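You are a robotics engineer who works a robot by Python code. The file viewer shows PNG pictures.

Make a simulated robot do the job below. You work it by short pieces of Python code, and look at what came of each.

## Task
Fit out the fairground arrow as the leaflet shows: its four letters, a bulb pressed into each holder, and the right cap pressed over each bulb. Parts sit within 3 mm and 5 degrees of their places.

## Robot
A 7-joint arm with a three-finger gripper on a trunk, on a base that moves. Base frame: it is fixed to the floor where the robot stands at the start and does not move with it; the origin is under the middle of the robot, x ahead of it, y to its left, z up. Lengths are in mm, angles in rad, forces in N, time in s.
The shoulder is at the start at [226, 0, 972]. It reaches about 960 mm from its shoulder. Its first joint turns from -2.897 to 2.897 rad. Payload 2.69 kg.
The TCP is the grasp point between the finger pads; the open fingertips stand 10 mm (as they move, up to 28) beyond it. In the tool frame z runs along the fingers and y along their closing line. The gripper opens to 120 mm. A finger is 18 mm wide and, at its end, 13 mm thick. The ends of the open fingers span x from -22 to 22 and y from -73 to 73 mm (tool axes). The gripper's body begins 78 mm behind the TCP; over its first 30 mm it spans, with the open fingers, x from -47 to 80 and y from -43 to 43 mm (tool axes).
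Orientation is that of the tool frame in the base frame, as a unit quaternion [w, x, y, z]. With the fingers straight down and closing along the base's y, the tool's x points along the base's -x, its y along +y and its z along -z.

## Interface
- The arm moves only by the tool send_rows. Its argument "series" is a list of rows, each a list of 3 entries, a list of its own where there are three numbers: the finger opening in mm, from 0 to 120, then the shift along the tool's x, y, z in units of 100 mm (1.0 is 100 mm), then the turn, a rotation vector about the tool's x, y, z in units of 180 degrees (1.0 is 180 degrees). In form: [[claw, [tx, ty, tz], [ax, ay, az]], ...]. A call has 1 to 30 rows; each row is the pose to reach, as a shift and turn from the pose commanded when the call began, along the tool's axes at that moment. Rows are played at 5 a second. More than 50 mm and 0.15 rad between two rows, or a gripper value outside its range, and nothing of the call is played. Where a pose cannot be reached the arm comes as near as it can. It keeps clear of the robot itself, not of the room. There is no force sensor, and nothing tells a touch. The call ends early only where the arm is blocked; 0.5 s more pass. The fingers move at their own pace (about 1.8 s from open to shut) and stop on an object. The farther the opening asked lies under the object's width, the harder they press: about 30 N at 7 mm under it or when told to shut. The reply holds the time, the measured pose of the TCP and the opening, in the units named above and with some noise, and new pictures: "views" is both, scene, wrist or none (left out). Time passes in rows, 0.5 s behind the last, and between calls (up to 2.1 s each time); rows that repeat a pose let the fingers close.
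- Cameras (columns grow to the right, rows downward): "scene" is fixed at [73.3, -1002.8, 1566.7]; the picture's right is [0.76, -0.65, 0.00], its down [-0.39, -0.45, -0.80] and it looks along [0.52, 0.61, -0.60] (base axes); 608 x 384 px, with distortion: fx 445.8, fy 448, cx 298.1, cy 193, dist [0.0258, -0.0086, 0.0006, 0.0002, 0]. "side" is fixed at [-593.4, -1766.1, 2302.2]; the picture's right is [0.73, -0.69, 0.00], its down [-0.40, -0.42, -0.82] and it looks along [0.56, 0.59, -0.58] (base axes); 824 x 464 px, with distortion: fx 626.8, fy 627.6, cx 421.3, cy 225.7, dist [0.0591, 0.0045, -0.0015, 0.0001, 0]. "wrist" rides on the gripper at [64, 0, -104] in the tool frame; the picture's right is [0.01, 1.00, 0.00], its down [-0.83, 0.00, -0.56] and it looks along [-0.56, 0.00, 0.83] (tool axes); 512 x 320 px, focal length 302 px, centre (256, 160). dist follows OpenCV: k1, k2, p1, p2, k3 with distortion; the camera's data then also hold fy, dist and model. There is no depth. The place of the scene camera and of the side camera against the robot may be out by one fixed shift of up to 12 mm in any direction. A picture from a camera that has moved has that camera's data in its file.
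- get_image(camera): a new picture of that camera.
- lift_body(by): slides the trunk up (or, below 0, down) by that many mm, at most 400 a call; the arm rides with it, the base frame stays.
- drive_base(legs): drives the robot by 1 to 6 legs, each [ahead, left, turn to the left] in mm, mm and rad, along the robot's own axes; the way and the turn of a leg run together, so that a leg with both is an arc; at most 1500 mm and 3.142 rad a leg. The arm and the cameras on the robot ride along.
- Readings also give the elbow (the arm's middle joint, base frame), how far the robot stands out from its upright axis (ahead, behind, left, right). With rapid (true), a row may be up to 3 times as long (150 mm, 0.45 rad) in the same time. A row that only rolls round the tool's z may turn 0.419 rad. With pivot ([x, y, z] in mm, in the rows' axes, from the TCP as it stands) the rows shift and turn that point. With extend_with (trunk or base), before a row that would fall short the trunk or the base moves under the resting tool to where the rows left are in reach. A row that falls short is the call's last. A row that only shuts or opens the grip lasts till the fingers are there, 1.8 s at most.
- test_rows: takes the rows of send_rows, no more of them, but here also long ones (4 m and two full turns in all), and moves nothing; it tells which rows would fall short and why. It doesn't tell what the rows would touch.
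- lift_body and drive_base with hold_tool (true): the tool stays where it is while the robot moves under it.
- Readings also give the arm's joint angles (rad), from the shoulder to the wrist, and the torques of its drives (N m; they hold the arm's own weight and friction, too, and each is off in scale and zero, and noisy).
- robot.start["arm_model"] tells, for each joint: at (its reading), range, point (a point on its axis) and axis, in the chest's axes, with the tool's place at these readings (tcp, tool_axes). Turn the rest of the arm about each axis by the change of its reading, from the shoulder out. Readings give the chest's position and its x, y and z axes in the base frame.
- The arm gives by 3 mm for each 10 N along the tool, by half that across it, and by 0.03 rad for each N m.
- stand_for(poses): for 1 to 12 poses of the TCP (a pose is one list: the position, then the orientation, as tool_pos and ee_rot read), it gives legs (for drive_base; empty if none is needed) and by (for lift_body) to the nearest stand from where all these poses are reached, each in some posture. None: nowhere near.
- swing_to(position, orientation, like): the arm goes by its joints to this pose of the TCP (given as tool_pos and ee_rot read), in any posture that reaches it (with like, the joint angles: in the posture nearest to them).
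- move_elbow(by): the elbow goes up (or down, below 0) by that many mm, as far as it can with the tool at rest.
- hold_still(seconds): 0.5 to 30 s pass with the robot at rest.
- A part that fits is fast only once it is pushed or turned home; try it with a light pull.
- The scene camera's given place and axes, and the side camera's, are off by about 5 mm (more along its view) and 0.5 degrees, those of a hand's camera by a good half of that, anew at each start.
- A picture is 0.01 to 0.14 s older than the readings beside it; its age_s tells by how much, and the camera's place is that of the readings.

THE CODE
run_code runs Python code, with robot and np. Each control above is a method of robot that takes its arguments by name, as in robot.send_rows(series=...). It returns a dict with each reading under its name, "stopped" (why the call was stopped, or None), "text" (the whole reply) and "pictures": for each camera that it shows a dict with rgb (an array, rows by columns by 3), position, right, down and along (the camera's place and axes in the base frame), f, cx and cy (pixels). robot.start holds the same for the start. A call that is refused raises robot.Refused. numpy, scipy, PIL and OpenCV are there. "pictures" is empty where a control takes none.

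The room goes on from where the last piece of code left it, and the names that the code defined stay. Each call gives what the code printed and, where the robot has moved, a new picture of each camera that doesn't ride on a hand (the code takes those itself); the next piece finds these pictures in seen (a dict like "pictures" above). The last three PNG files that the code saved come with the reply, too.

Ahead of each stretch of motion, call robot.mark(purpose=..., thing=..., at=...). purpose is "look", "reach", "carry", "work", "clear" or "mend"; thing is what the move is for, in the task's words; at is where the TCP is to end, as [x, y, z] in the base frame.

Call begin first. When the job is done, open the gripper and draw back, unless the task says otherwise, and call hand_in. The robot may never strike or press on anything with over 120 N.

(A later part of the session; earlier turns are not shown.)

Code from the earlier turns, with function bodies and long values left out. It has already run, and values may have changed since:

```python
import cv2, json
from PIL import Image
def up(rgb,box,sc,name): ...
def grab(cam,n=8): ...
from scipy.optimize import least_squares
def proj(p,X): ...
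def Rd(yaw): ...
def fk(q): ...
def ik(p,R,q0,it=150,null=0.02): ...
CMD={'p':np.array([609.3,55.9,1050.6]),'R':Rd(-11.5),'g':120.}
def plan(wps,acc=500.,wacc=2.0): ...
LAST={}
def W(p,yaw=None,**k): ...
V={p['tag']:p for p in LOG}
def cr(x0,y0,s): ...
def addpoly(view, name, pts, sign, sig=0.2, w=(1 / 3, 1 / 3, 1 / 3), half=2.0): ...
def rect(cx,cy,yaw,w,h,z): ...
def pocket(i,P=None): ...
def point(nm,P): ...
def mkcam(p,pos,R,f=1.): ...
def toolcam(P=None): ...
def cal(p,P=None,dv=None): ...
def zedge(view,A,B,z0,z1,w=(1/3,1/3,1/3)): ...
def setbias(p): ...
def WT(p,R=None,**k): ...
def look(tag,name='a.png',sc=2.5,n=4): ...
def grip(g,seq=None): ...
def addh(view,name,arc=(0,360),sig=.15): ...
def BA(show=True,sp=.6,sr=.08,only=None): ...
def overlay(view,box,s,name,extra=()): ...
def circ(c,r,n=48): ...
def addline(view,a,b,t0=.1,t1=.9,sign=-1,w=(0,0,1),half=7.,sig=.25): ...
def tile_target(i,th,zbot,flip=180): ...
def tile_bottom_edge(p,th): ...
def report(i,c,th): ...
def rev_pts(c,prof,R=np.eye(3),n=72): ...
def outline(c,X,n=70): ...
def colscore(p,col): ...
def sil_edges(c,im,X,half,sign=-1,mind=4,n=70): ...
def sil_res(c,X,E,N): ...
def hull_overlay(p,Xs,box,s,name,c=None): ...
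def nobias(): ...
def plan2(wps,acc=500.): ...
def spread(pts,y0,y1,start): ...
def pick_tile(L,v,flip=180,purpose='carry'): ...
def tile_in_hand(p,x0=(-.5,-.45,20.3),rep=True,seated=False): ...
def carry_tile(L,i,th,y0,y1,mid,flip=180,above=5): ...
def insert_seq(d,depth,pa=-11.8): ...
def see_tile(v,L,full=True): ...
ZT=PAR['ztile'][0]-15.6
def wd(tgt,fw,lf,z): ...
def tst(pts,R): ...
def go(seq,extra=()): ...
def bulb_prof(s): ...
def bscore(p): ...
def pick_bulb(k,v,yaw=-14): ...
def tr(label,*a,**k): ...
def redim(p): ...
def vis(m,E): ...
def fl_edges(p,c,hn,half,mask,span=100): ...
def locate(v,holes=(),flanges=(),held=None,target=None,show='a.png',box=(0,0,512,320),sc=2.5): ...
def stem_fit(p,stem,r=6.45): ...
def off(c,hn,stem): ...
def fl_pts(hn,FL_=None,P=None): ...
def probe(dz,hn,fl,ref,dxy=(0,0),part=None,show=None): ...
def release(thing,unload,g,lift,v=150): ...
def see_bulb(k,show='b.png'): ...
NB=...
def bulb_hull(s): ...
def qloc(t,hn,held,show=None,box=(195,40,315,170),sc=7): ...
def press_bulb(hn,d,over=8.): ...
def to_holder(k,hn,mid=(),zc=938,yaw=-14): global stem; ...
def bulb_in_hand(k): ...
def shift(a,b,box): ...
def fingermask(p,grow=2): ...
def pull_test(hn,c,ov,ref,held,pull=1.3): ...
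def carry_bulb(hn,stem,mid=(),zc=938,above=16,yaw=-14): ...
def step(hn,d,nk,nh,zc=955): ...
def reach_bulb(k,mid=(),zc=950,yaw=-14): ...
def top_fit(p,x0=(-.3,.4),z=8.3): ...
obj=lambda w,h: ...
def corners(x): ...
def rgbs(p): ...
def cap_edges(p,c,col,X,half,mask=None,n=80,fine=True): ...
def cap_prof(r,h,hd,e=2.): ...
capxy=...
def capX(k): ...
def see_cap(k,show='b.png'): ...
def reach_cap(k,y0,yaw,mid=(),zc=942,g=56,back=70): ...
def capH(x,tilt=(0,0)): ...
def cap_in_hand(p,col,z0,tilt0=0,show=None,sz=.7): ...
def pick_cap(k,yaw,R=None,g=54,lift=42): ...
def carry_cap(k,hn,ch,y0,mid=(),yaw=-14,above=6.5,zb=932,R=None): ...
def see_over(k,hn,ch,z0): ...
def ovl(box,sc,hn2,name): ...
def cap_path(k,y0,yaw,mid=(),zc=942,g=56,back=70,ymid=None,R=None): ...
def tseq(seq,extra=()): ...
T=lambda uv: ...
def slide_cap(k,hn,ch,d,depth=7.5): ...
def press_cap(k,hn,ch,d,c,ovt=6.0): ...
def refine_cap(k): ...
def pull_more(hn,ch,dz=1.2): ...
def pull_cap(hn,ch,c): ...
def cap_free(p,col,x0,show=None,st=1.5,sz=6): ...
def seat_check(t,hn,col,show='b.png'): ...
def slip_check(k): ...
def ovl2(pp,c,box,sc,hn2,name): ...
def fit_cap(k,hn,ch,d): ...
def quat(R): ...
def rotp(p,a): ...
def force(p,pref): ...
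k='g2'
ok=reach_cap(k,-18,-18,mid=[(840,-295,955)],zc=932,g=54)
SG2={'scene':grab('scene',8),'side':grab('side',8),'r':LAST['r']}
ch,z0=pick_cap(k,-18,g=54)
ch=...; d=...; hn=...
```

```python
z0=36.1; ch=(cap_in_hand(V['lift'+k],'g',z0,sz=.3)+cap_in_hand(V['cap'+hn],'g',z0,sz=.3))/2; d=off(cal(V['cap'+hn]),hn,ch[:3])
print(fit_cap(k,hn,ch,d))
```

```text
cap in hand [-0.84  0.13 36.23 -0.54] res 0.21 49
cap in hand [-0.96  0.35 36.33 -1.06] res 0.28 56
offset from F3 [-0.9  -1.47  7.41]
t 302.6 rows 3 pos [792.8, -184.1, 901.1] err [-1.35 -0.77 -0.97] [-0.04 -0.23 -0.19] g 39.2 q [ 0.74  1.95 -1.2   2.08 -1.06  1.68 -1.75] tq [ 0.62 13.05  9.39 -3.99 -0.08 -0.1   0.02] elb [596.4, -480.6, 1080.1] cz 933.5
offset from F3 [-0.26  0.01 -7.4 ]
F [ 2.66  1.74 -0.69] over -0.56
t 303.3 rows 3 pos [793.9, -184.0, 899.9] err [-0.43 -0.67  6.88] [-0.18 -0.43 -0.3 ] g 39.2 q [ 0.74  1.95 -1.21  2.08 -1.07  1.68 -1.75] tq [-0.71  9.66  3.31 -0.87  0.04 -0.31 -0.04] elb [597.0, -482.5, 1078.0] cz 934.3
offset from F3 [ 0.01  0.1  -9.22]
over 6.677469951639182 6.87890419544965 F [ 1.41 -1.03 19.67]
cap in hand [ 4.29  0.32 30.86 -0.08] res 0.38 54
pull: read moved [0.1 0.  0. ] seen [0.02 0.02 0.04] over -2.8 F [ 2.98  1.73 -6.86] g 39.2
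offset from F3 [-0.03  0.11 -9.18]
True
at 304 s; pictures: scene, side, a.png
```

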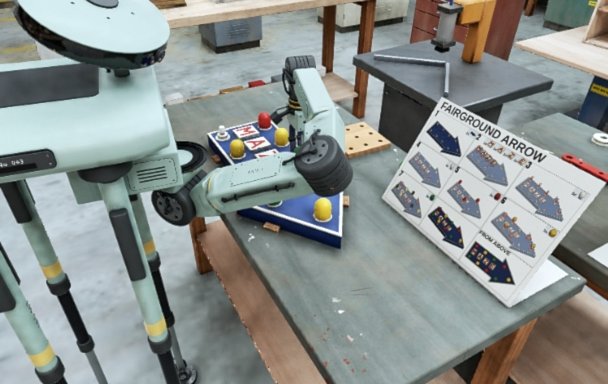

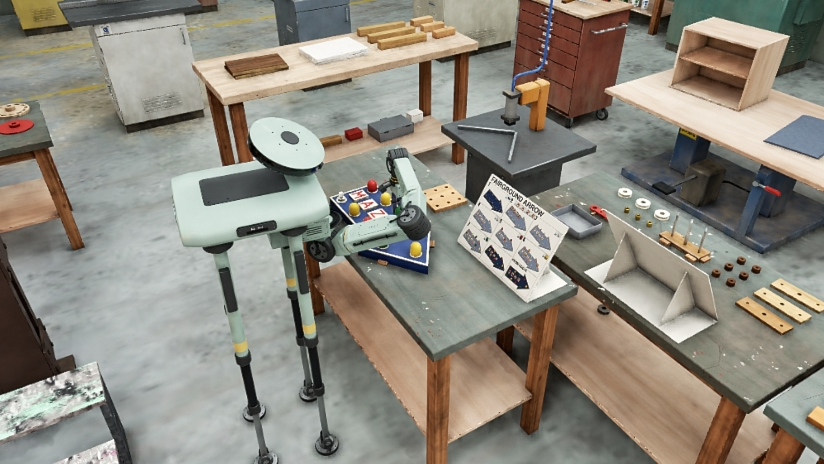

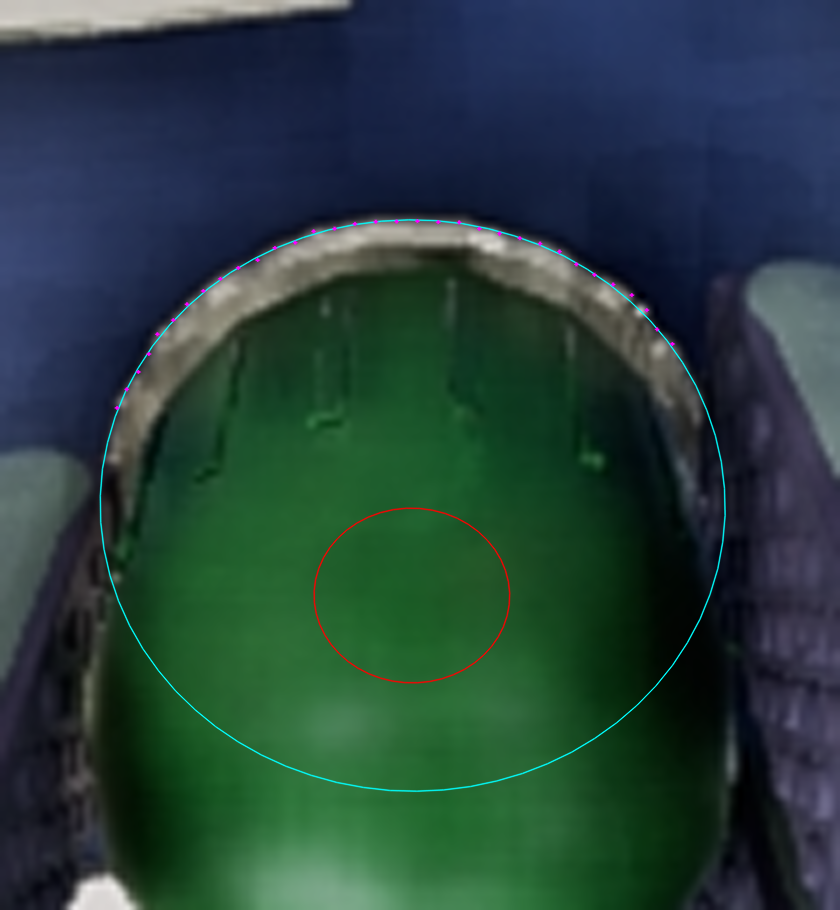

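```python
release('green cap',-2.2,54,48); p=look('relF3c',None)
r=LAST['r']; s=grab('scene',8); sd=grab('side',8)
def arm_pts(r,q=None):
    P,Rc,pts,axs=fk(np.array(r['joint angles']) if q is None else q); A=np.array(r['chest axes']).T; o=np.array(r['chest position'])
    return o+A@P, pts@A.T+o, axs@A.T
def wrist_ovl(s,r,box,sc,name):
    c=cal(s); P,pts,axs=arm_pts(r); x0,y0,x1,y1=box; im=cv2.resize(s['rgb'][y0:y1,x0:x1],None,fx=sc,fy=sc,interpolation=cv2.INTER_CUBIC); T=lambda uv:np.round(((uv-[x0,y0]+.5)*sc-.5)*16).astype(np.int32)
    w=P+(-axs[6] if (pts[6]-P)@axs[6]<0 else axs[6])*235; a=axs[5]; u=np.cross(a,[0,0,1]); u/=np.linalg.norm(u); v=np.cross(a,u); t=np.linspace(0,2*np.pi,40)
    for h,col in ((-50,(255,0,0)),(50,(0,255,0))):
        cv2.polylines(im,[T(proj(c,w+a*h+45*(np.cos(t)[:,None]*u+np.sin(t)[:,None]*v)))],True,col,1,cv2.LINE_AA,4)
    cv2.polylines(im,[T(proj(c,np.array([[880,-425,ZT],[1029,-454.5,1082.]])))],False,(0,255,255),1,cv2.LINE_AA,4)
    print('wrist',w,'J6 axis',a,'pts',pts[[0,1,3,5]]); return im
i1=wrist_ovl(SG2['scene'],SG2['r'],(340,20,480,220),4,None); i2=wrist_ovl(SG2['side'],SG2['r'],(430,120,530,253),6,None); i3=wrist_ovl(s,r,(250,20,390,220),4,None)
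Image.fromarray(np.hstack([i1[:798],i2[:798],i3[:798]])).save('a.png')
up(p['rgb'],(0,0,512,320),2.5,'b.png')
```

```text
t 305.5 rows 5 pos [793.2, -184.6, 947.1] err [-1.13 -1.27 -1.4 ] [-0.15 -0.21 -0.19] g 53.9 q [ 0.73  2.   -1.12  2.   -0.99  1.76 -1.77] tq [-0.59 13.08  8.71 -4.91 -0.11  0.06 -0.01] elb [592.1, -475.8, 1096.2] cz 934.4
wrist [1083.68 -318.44 1136.4 ] J6 axis [-0.16  0.99  0.  ] pts [[ 419.53 -200.06 1034.61]
 [ 419.53 -200.07  934.61]
 [ 733.81 -339.42 1047.11]
 [1083.59 -318.34 1136.8 ]]
wrist [1083.68 -318.44 1136.4 ] J6 axis [-0.16  0.99  0.  ] pts [[ 419.53 -200.06 1034.61]
 [ 419.53 -200.07  934.61]
 [ 733.81 -339.42 1047.11]
 [1083.59 -318.34 1136.8 ]]
wrist [ 789.91 -184.07 1182.13] J6 axis [-0.87  0.5  -0.01] pts [[ 418.13 -200.47 1034.4 ]
 [ 418.13 -200.47  934.4 ]
 [ 590.97 -473.71 1096.6 ]
 [ 789.81 -184.04 1182.53]]
at 306 s; pictures: scene, side, a.png, b.png
```

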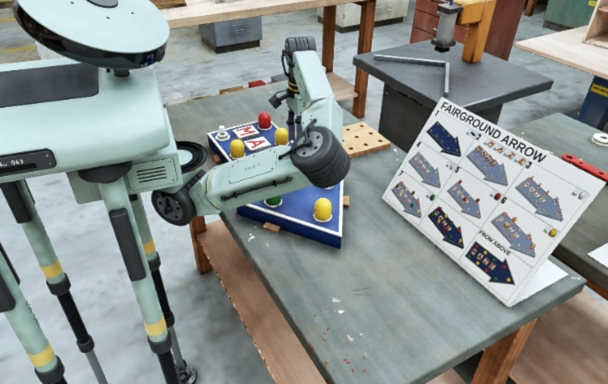

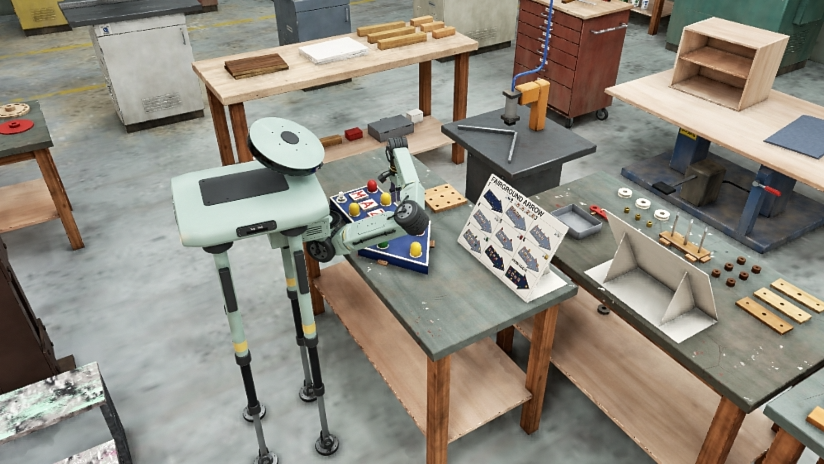

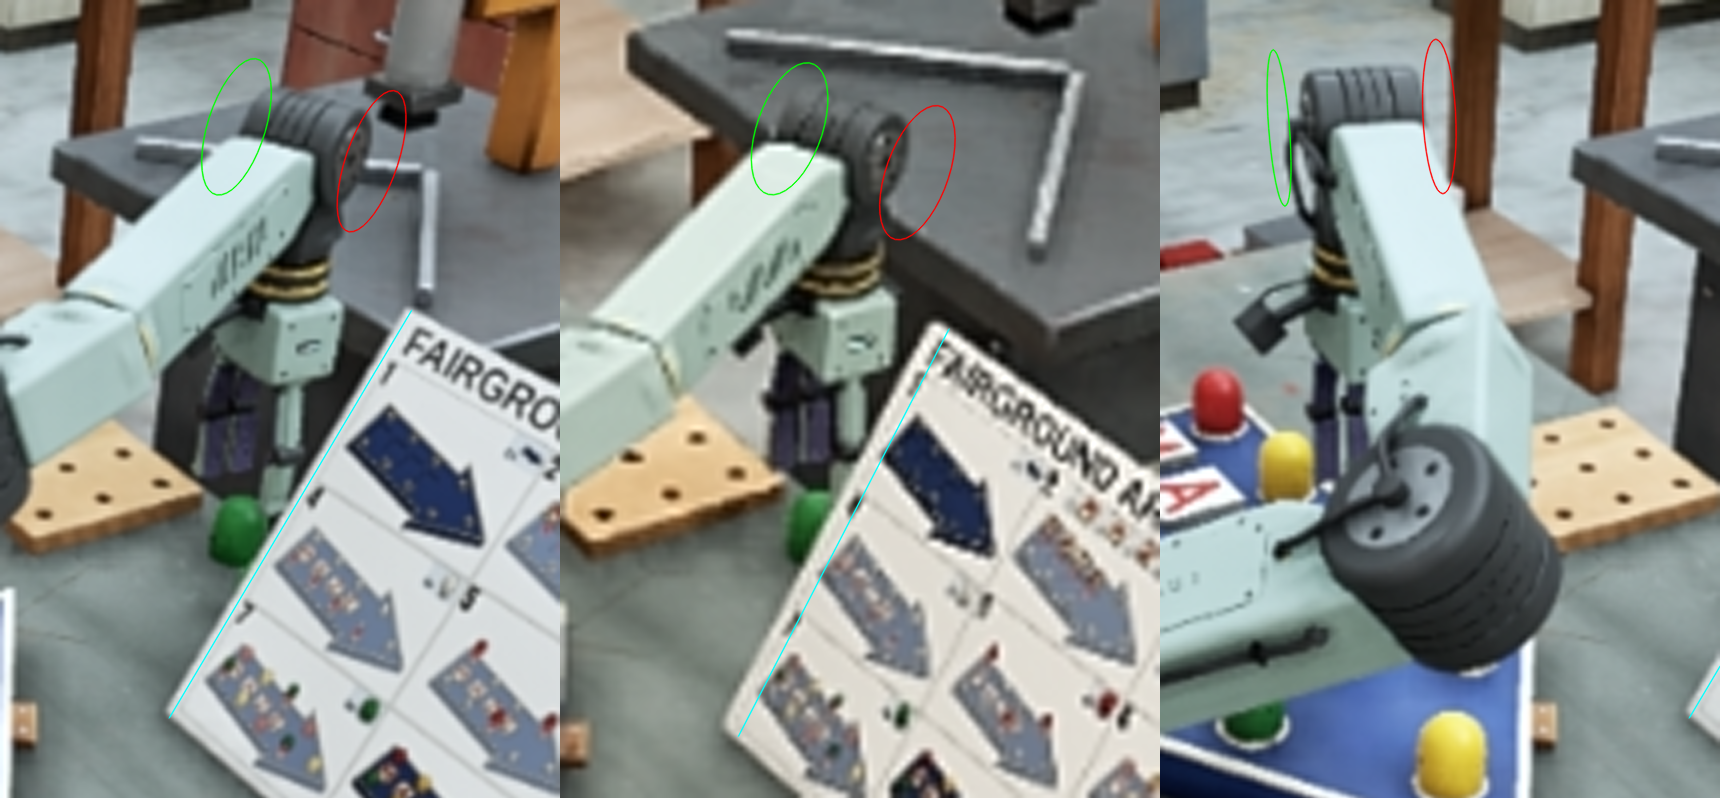

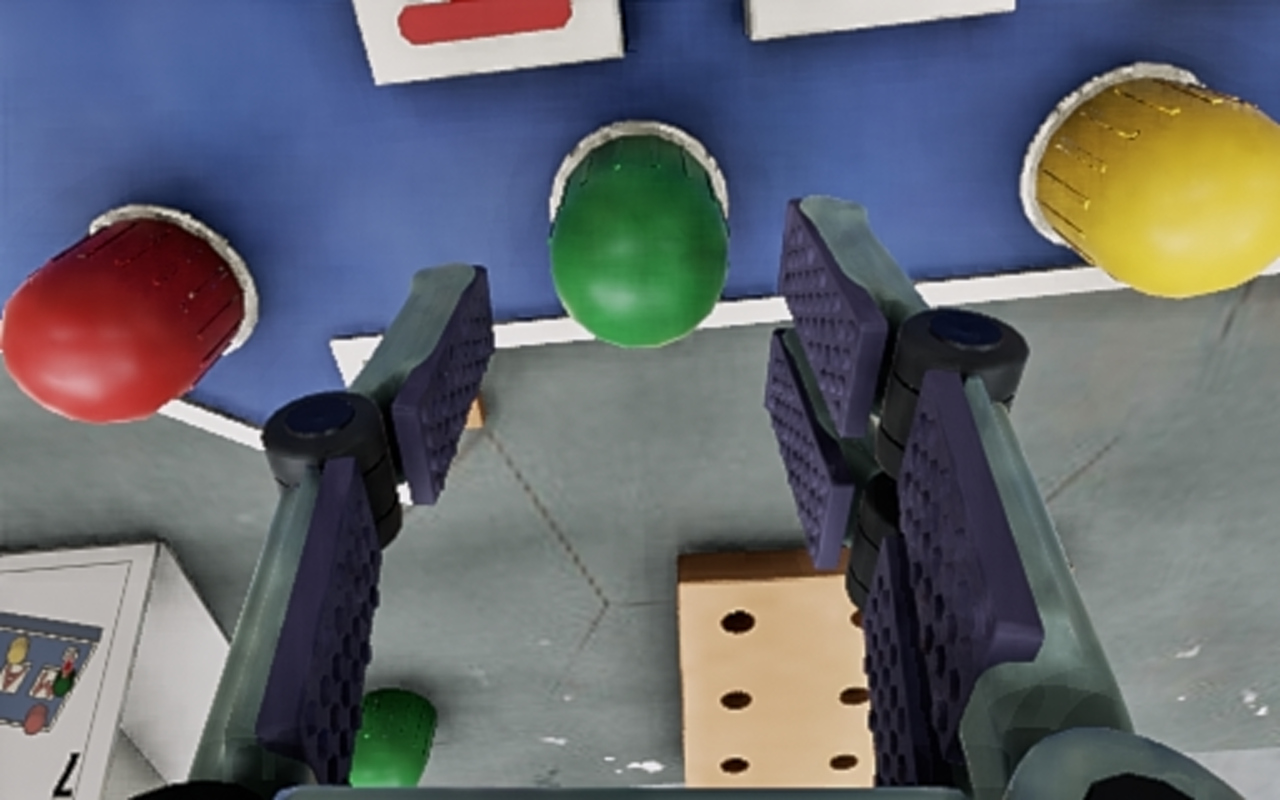

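```python
k='g3'; x,y=capxy[k]; print(x,y)
# refine g3 from earlier wrist pictures
for t in ('hovr3','hovy3','hovg2'):
    p=V[t]; c=cal(p); m=fingermask(p); dv=np.zeros(2); X0=capX('g3')
    for half in (8,4,3):
        E,N=cap_edges(p,c,'g',X0+np.r_[dv,0],half,m); ok=(E[:,1]>3)&(E[:,0]>3); E,N=E[ok],N[ok]
        dv=least_squares(lambda v:sil_res(c,X0+np.r_[v,0],E,N),dv,loss='soft_l1',f_scale=.5).x
    print(t,dv,len(E))
for yaw in (-11.3,-14,-18):
    seq=cap_path(k,-18,yaw,[],942,54); print(yaw,tseq(seq,[(np.array([x,y,852.]),Rd(yaw),54)]))
r=LAST['r']; A=np.array(r['chest axes']).T; o=np.array(r['chest position']); q=np.array(r['joint angles'])
edge=np.array([880,-425,ZT])+np.linspace(0,1,60)[:,None]*(np.array([1029,-454.5,1082.])-[880,-425,ZT])
panel=np.concatenate([edge+s*np.array([-.195,-.981,0]) for s in np.arange(0,400,10)])
def segd(a,b,X):
    t=np.clip((X-a)@(b-a)/((b-a)@(b-a)),0,1); return np.linalg.norm(X-(a+t[:,None]*(b-a)),axis=1).min()
seq=cap_path(k,-18,-12,[],942,54)+[(np.array([x,y,z]),Rd(-12),54) for z in (880,853)]
for P_,R_,g_ in seq:
    q,e,pts=ik(A.T@(P_-o),A.T@R_,q,null=0); pts=pts@A.T+o; w=P_-R_[:,2]*235; L=(panel-P_)@R_
    box=np.linalg.norm(np.maximum(0,np.maximum(np.array([-47,-43,-160])-L,L-np.array([80,43,-78]))),axis=1).min()
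    print(P_.round(0),'elb',pts[3].round(0),'forearm axis',round(segd(pts[3],w,panel)),'tool axis',round(segd(P_,w,panel)),'body gap',round(box))
```

```text
1020.5960491498636 -388.52822418177743
hovr3 [2.37 0.03] 60
hovy3 [ 1.66 -0.27] 39
hovg2 [ 2.41 -0.85] 52
-11.3 ('every row is in reach', 10)
-14 ('every row is in reach', 10)
-18 ('every row is in reach', 10)
[ 804. -192.  948.] elb [ 595. -473. 1094.] forearm axis 332 tool axis 272 body gap 238
[ 827. -213.  946.] elb [ 597. -476. 1086.] forearm axis 311 tool axis 244 body gap 209
[ 860. -243.  943.] elb [ 603. -477. 1076.] forearm axis 279 tool axis 206 body gap 169
[ 893. -273.  940.] elb [ 612. -474. 1069.] forearm axis 243 tool axis 169 body gap 130
[ 927. -303.  937.] elb [ 624. -469. 1063.] forearm axis 203 tool axis 134 body gap 92
[ 960. -334.  934.] elb [ 640. -459. 1058.] forearm axis 164 tool axis 105 body gap 61
[ 992. -363.  924.] elb [ 657. -446. 1050.] forearm axis 125 tool axis 83 body gap 39
[1013. -382.  909.] elb [ 670. -436. 1042.] forearm axis 96 tool axis 68 body gap 25
[1021. -389.  902.] elb [ 675. -432. 1038.] forearm axis 85 tool axis 63 body gap 20
[1021. -389.  880.] elb [ 673. -439. 1027.] forearm axis 74 tool axis 63 body gap 20
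[1021. -389.  853.] elb [ 671. -446. 1014.] forearm axis 66 tool axis 63 body gap 20
at 306 s; pictures: scene, side
```

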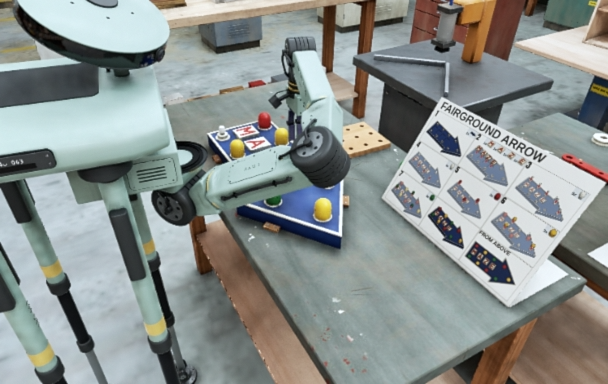

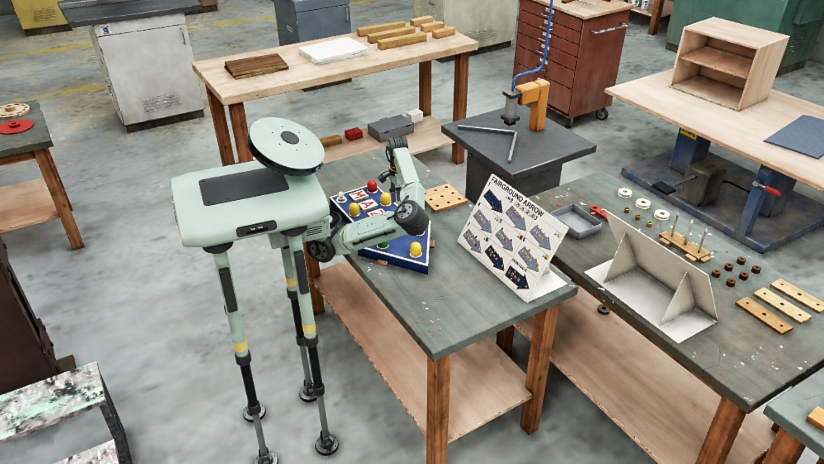

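```python
ims=[]
for t in ('hovy3','hovr3','relF3c'):
    p=V[t]; c=cal(p); im=cv2.resize(p['rgb'][:, :200],None,fx=2.5,fy=2.5,interpolation=cv2.INTER_CUBIC); T=lambda uv:np.round(((uv+.5)*2.5-.5)*16).astype(np.int32)
    for L,col in ((edge,(0,255,255)),(np.array([880,-425,ZT])+np.linspace(0,1,30)[:,None]*np.array([187,-34,0]),(255,0,255))):
        dz=(L-c['position'])@c['along']; L=L[dz>40]; uv=proj(c,L); uv=uv[(abs(uv)<900).all(1)]
        if len(uv)>1: cv2.polylines(im,[T(uv)],False,col,1,cv2.LINE_AA,4)
    ims.append(im)
Image.fromarray(np.hstack(ims)).save('a.png')
```

```text
at 306 s; pictures: a.png
```

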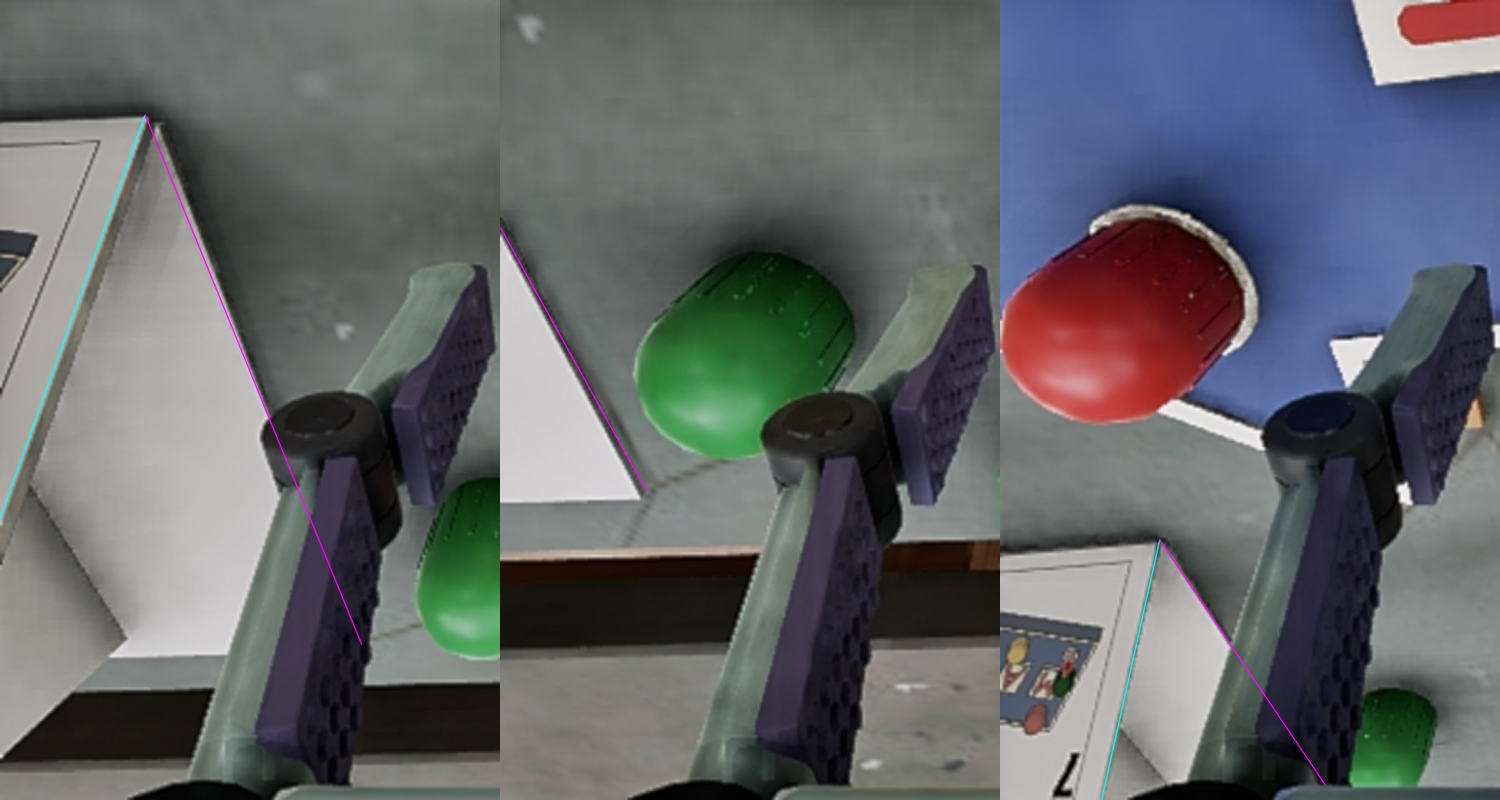

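```python
capxy[k]=np.array([1022.0,-388.6]); ok=reach_cap(k,-18,-12,mid=[(950,-285,945)],zc=940,g=54); print(ok)
s=grab('scene',8); up(s['rgb'],(340,30,500,220),4.5,'a.png')
```

```text
t 307.7 rows 9 pos [1020.9, -388.8, 903.0] err [-1.1 -0.2  1. ] [ 0.    0.   -0.17] g 53.9 q [ 0.47  1.86 -1.44  1.02 -1.39  1.83 -2.7 ] tq [-0.02 22.85  8.79 -1.23 -0.09  0.01  0.05] elb [674.8, -434.8, 1038.2] cz 934.2
cap g3 view shift [-1.49  1.14 -0.02] res 0.28 75
True
at 308 s; pictures: scene, side, b.png, a.png
```

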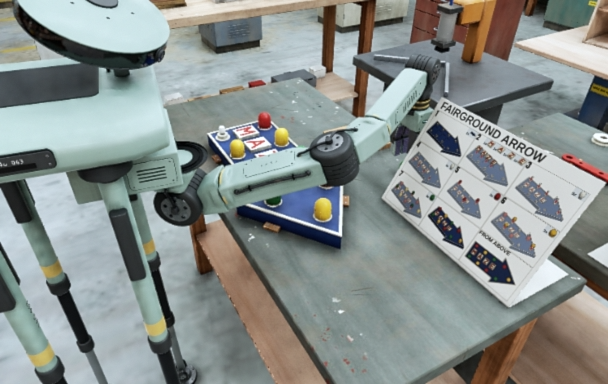

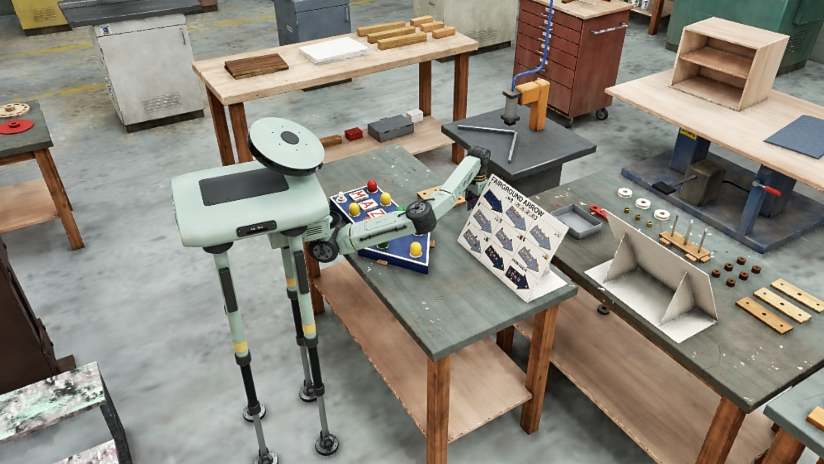

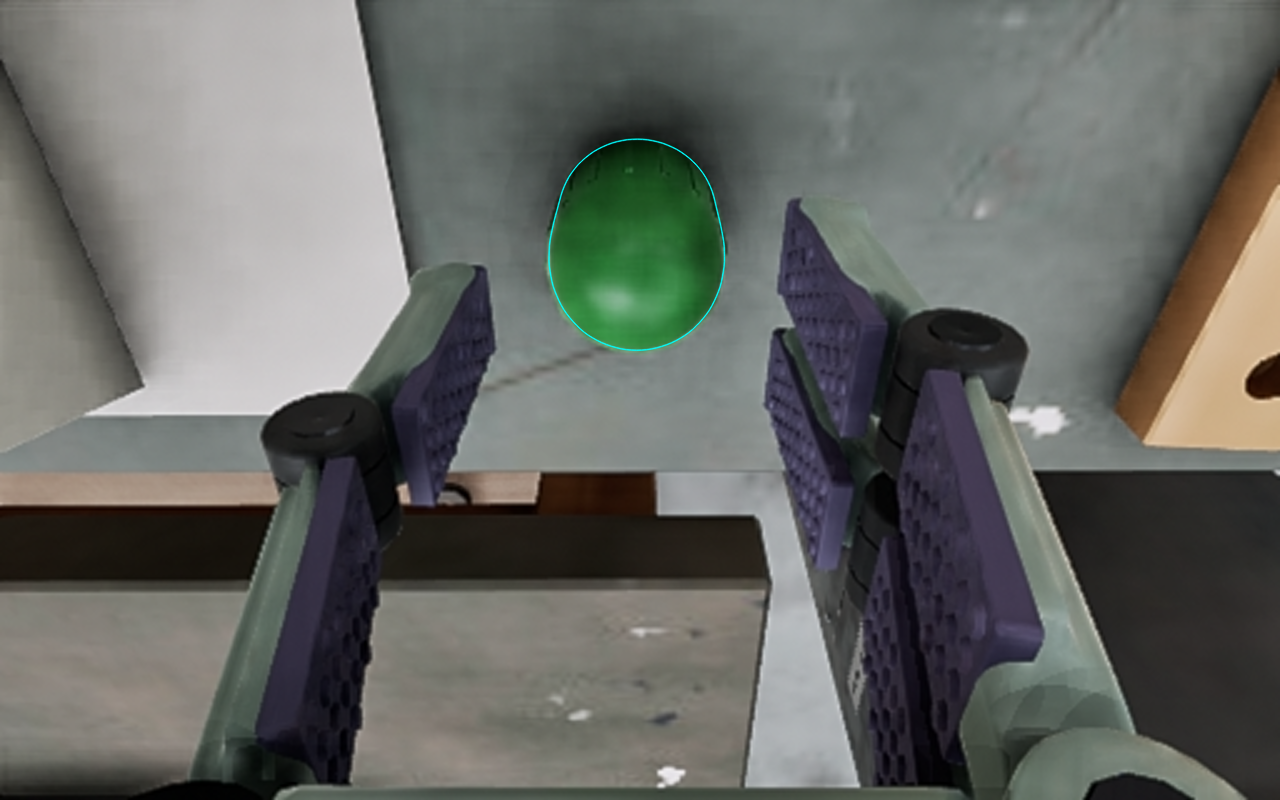

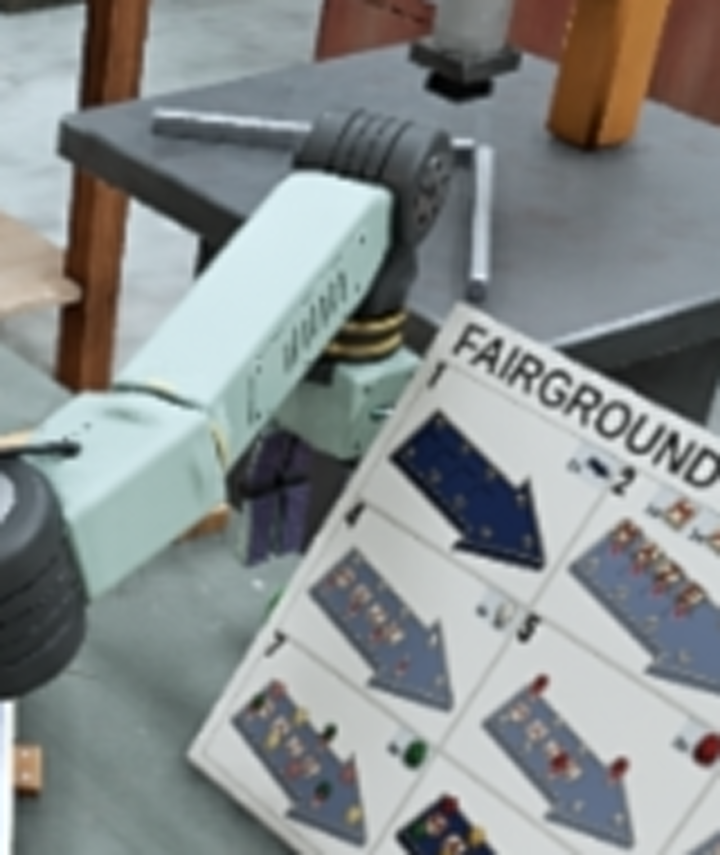

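```python
refine_cap(k); ch,z0=pick_cap(k,-12,g=54)
if slip_check(k):
    hn='N1'; print(NB[hn]); carry_cap(k,hn,ch,-12,yaw=-14,above=7.5); ch,d=see_over(k,hn,ch,z0)
```

```text
cap g3 view shift [-0.22  0.17 -0.02] res 0.22 76
true TCP [1019.81 -389.13  904.92] bias [-2.19 -0.53  2.92] [-0.22 -0.17 -0.37]
t 309.7 rows 5 pos [1023.5, -390.1, 853.9] err [-1.41 -0.93  0.36] [-0.26 -0.32 -0.17] g 38.8 q [ 0.5   1.79 -1.47  1.1  -1.43  1.76 -2.67] tq [-0.41 23.1   9.2  -1.14 -0.02  0.   -0.04] elb [672.4, -445.8, 1013.8] cz 934.2
z0 34.09715502225424
cap in hand [ 1.09 -0.04 34.26 -0.22] res 0.28 54
t 310.9 rows 4 pos [1024.2, -389.5, 897.0] err [-0.71 -0.33  1.46] [-0.15 -0.33 -0.06] g 38.8 q [ 0.46  1.85 -1.44  1.02 -1.4   1.82 -2.7 ] tq [ 0.04 22.91  8.96 -1.34 -0.12  0.   -0.02] elb [678.4, -432.8, 1036.4] cz 934.2
cap in hand [ 1.01 -0.1  34.06  0.09] res 0.29 52
cap free [ 1.45 -0.12 32.19 -2.95 -0.17] res 0.38 122
cap free [ 1.59 -0.1  30.85 -4.32 -0.12] res 0.31 124
slip -1.34
(('N1', 'N2', 'F1', 'F2'),)
t 314.7 rows 17 pos [701.0, 78.1, 913.8] err [-0.55 -2.43 -0.41] [-0.14 -0.21 -0.25] g 38.0 q [-0.04  1.97 -1.23  1.99 -1.06  1.7  -1.13] tq [ 0.11 13.53  9.47 -4.05 -0.17 -0.13 -0.04] elb [740.4, -274.7, 1086.7] cz 934.9
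cap in hand [-1.14 -0.29 35.23 -0.27] res 0.32 56
view shift [ 0.89  1.81 -0.92  0.02  0.01 -0.03] {'N1': (35, np.float64(0.11)), 'N2': (48, np.float64(0.19)), 'F1': (46, np.float64(0.15)), 'F2': (15, np.float64(0.2))} []
true TCP [701.13  78.63 913.43] bias [-0.42 -1.9  -0.78] [-0.27 -0.23 -0.37]
offset from N1 [ 0.74 -2.41  6.14]
at 315 s; pictures: scene, side, a.png, b.png
```

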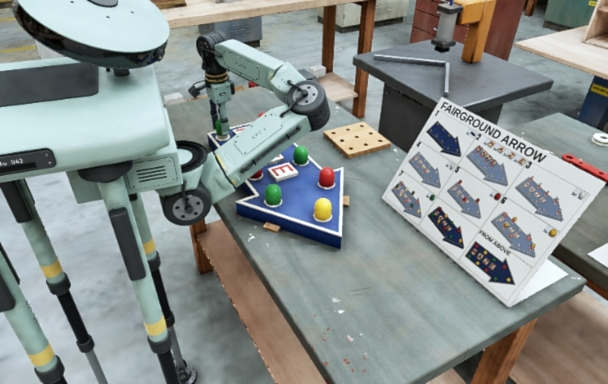

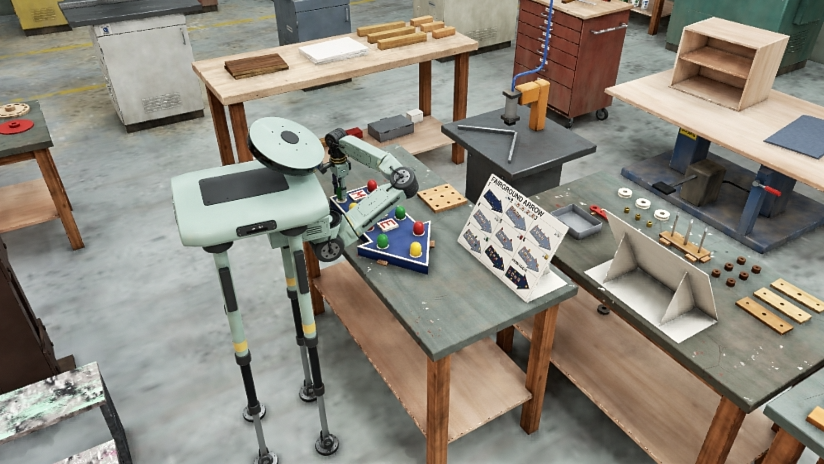

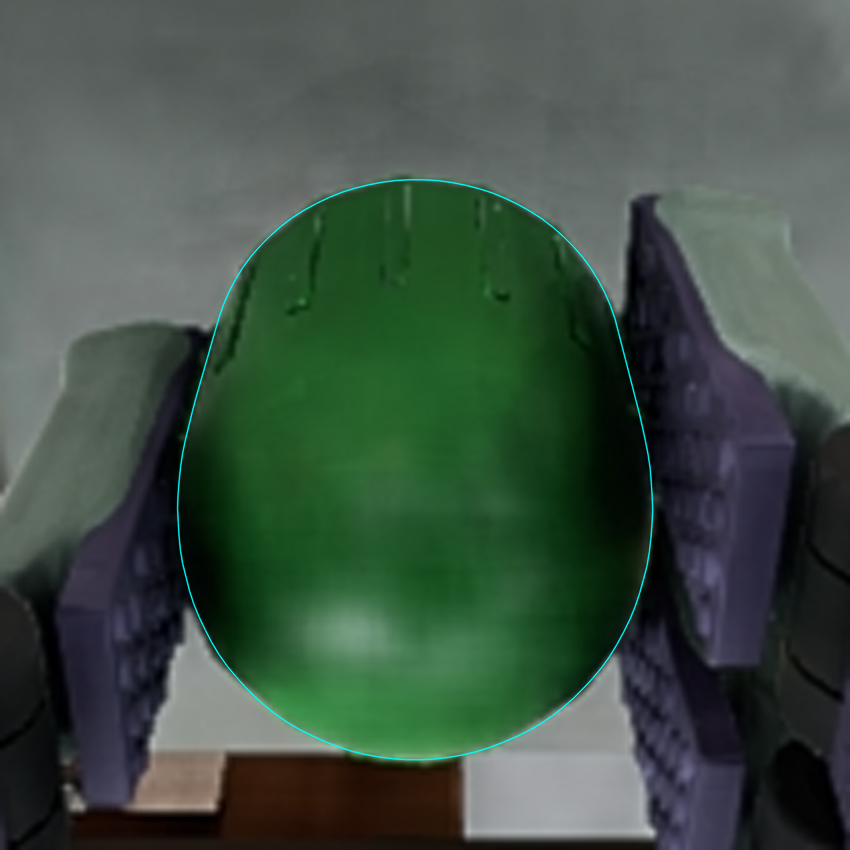

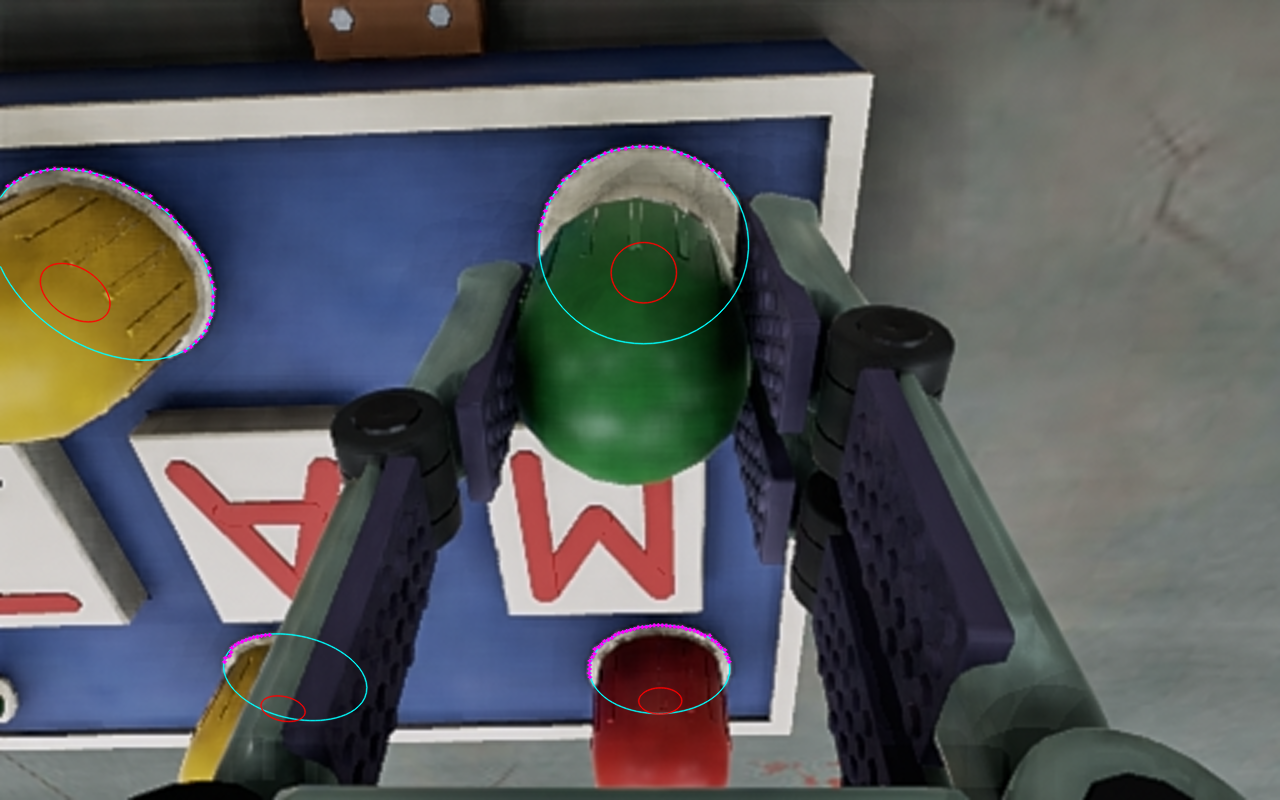

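```python
p=look('capN1',None,n=8)
for zz,sz in ((34.1,.3),(34.6,.3),(34.3,1.)): cap_in_hand(p,'g',zz,sz=sz)
cap_free(p,'g',[-.8,-.2,34.2,0])
ch=cap_in_hand(p,'g',34.4,sz=.4,show='a.png'); z0=34.4
c=qloc('capN1',hn,capH(ch,(0,ch[3]))); d=off(c,hn,ch[:3])
ims=[cv2.resize(V[t]['rgb'][60:210,195:315],None,fx=4,fy=4,interpolation=cv2.INTER_CUBIC) for t in ('liftg3','capN1','capF3')]
Image.fromarray(np.hstack(ims)).save('b.png')
```

```text
cap in hand [-0.97 -0.29 34.36 -1.39] res 0.33 56
cap in hand [-1.05 -0.3  34.81 -0.8 ] res 0.3 56
cap in hand [-1.19 -0.3  35.34 -0.2 ] res 0.27 55
cap free [-0.43  0.12 31.93 -4.56 -0.79] res 0.4 120
cap in hand [-1.06 -0.31 34.86 -0.73] res 0.33 56
offset from N1 [ 1.68 -2.77  5.92]
at 315 s; pictures: a.png, b.png
```

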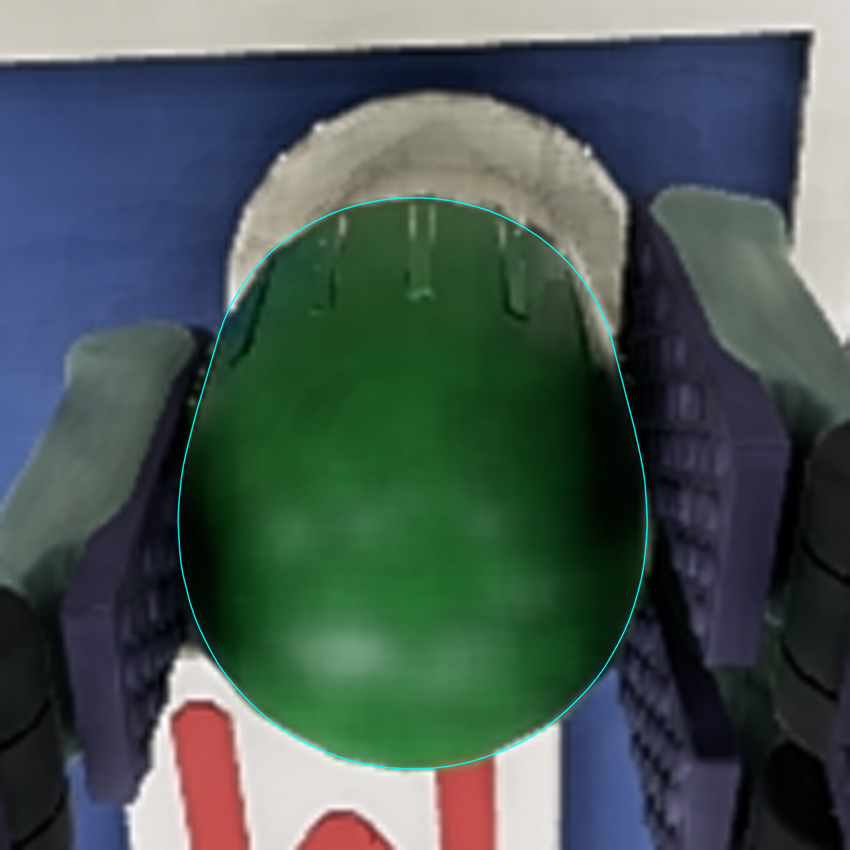

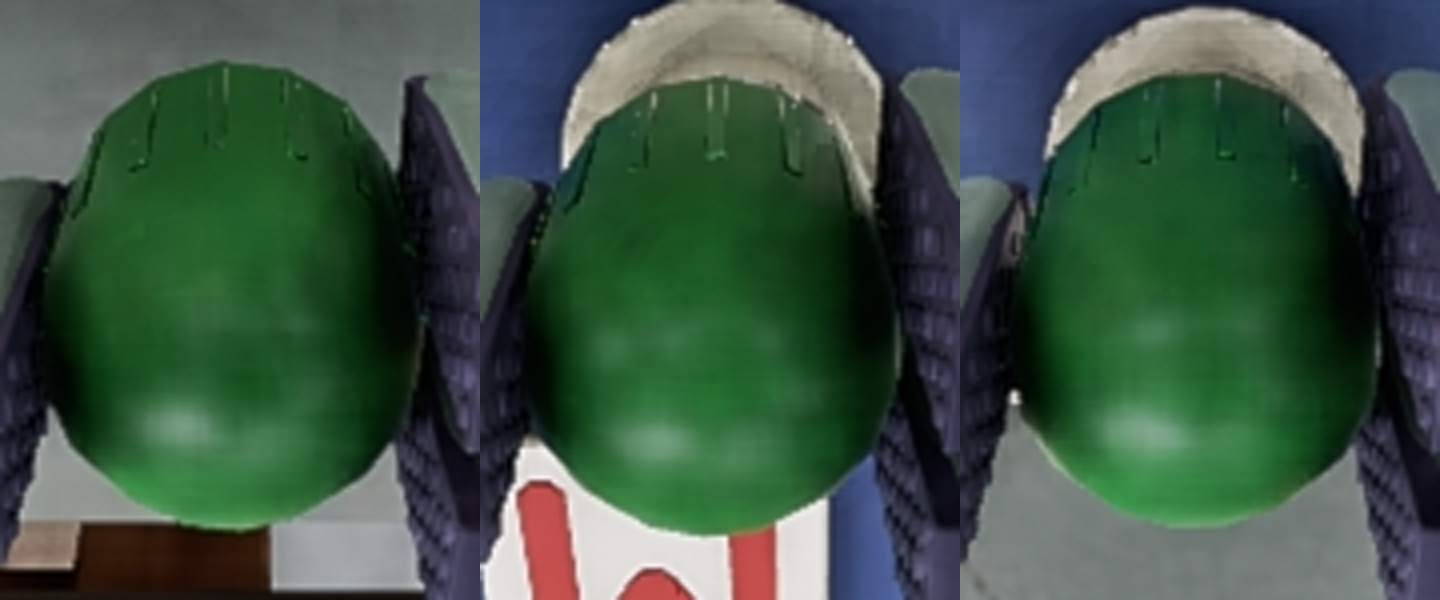

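```python
ch=np.array([-.98,-.3,34.5,-1.1]); d=off(c,hn,ch[:3])
print(fit_cap(k,hn,ch,d))
```

```text
offset from N1 [ 1.61 -2.75  6.28]
t 315.6 rows 3 pos [699.5, 80.1, 898.3] err [-0.68 -2.76 -2.13] [-0.38 -0.3  -0.14] g 38.0 q [-0.05  1.96 -1.25  2.01 -1.09  1.68 -1.11] tq [-1.23 13.46  9.98 -3.86  0.17 -0.75  0.06] elb [741.4, -273.3, 1082.1] cz 934.9
offset from N1 [-0.21  0.15 -8.07]
F [ 1.97 -2.59 -0.01] over -1.36
t 316.4 rows 3 pos [700.2, 80.8, 896.4] err [-0.13 -1.96  5.16] [-0.24 -0.09 -0.25] g 38.0 q [-0.05  1.95 -1.26  2.01 -1.09  1.68 -1.11] tq [-2.31 11.29  3.97 -1.23 -0.31 -1.57  0.02] elb [743.4, -273.2, 1081.9] cz 935.5
offset from N1 [ 0.15 -0.14 -9.62]
over 6.286419023155986 5.163683030962261 F [ 1.58 -5.82 17.98]
cap in hand [ 4.65 -0.38 27.94 -0.29] res 0.3 51
pull: read moved [0.2 0.  0. ] seen [ 0.05 -0.04  0.07] over -2.8 F [ 0.41 -3.52 -5.84] g 38.0
offset from N1 [ 0.14 -0.19 -9.55]
True
at 317 s; pictures: scene, side, a.png
```

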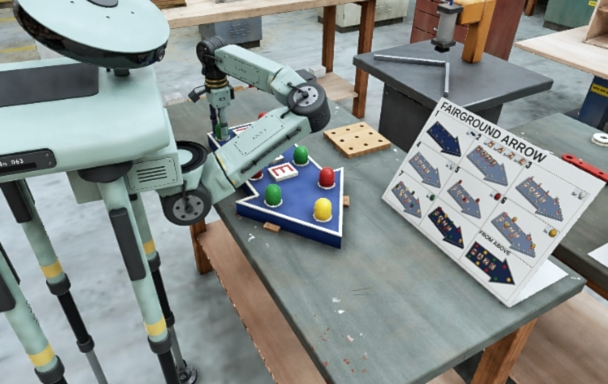

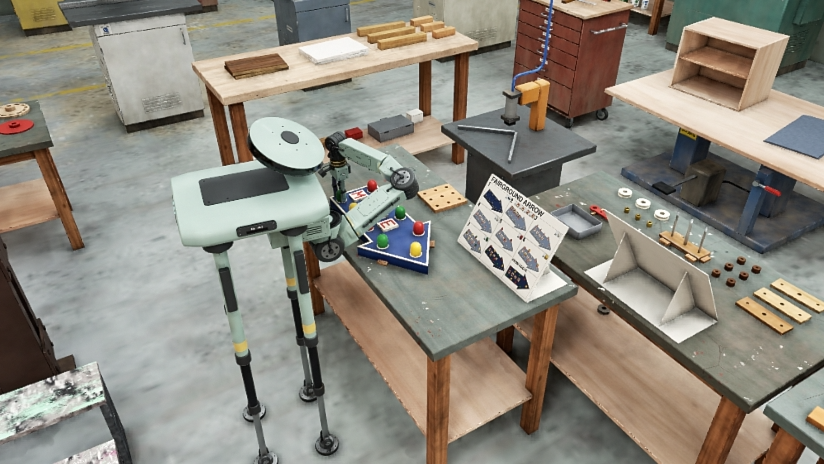

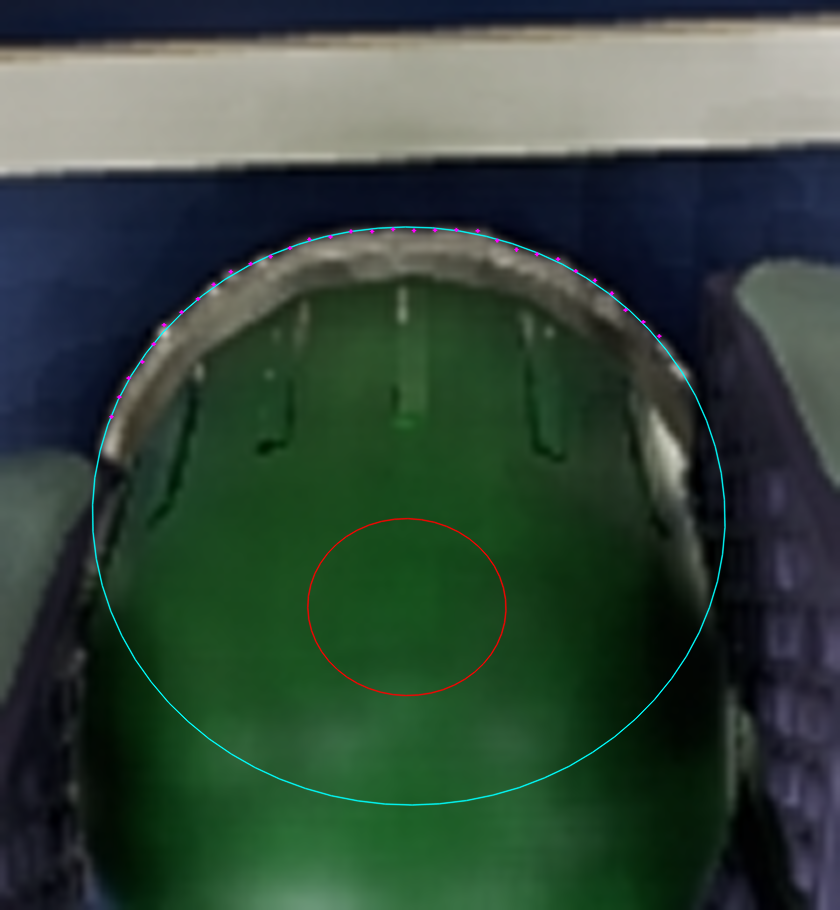

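```python
P=CMD['p']+[0,-1,-2.0]; R=CMD['R']; end=np.array([690,85,1060.])
robot.mark(purpose='clear',thing='green cap',at=end.tolist())
seq=[(P,R,0),(P,R,56)]; old=dict(CMD); CMD.update(p=P,g=56); seq+=plan([W(P+[0,0,55],v=150,r=30,g=56),W(end,g=90)]); CMD.update(old)
go(seq); p=look('final','a.png',n=8)
s=grab('scene',10); up(s['rgb'],(190,90,380,260),6,'b.png'); sd=grab('side',10); up(sd['rgb'],(320,160,460,285),8,'c.png')
```

```text
t 319.5 rows 8 pos [690.1, 84.7, 1061.8] err [ 0.1 -0.3  1.8] [ 0.09 -0.24 -0.25] g 90.8 q [-0.12  2.15 -1.05  1.68 -0.89  1.93 -1.18] tq [-0.58 13.35  7.89 -4.57 -0.13 -0.14 -0.02] elb [709.5, -242.8, 1147.0] cz 935.0
at 320 s; pictures: scene, side, a.png, b.png, c.png
```

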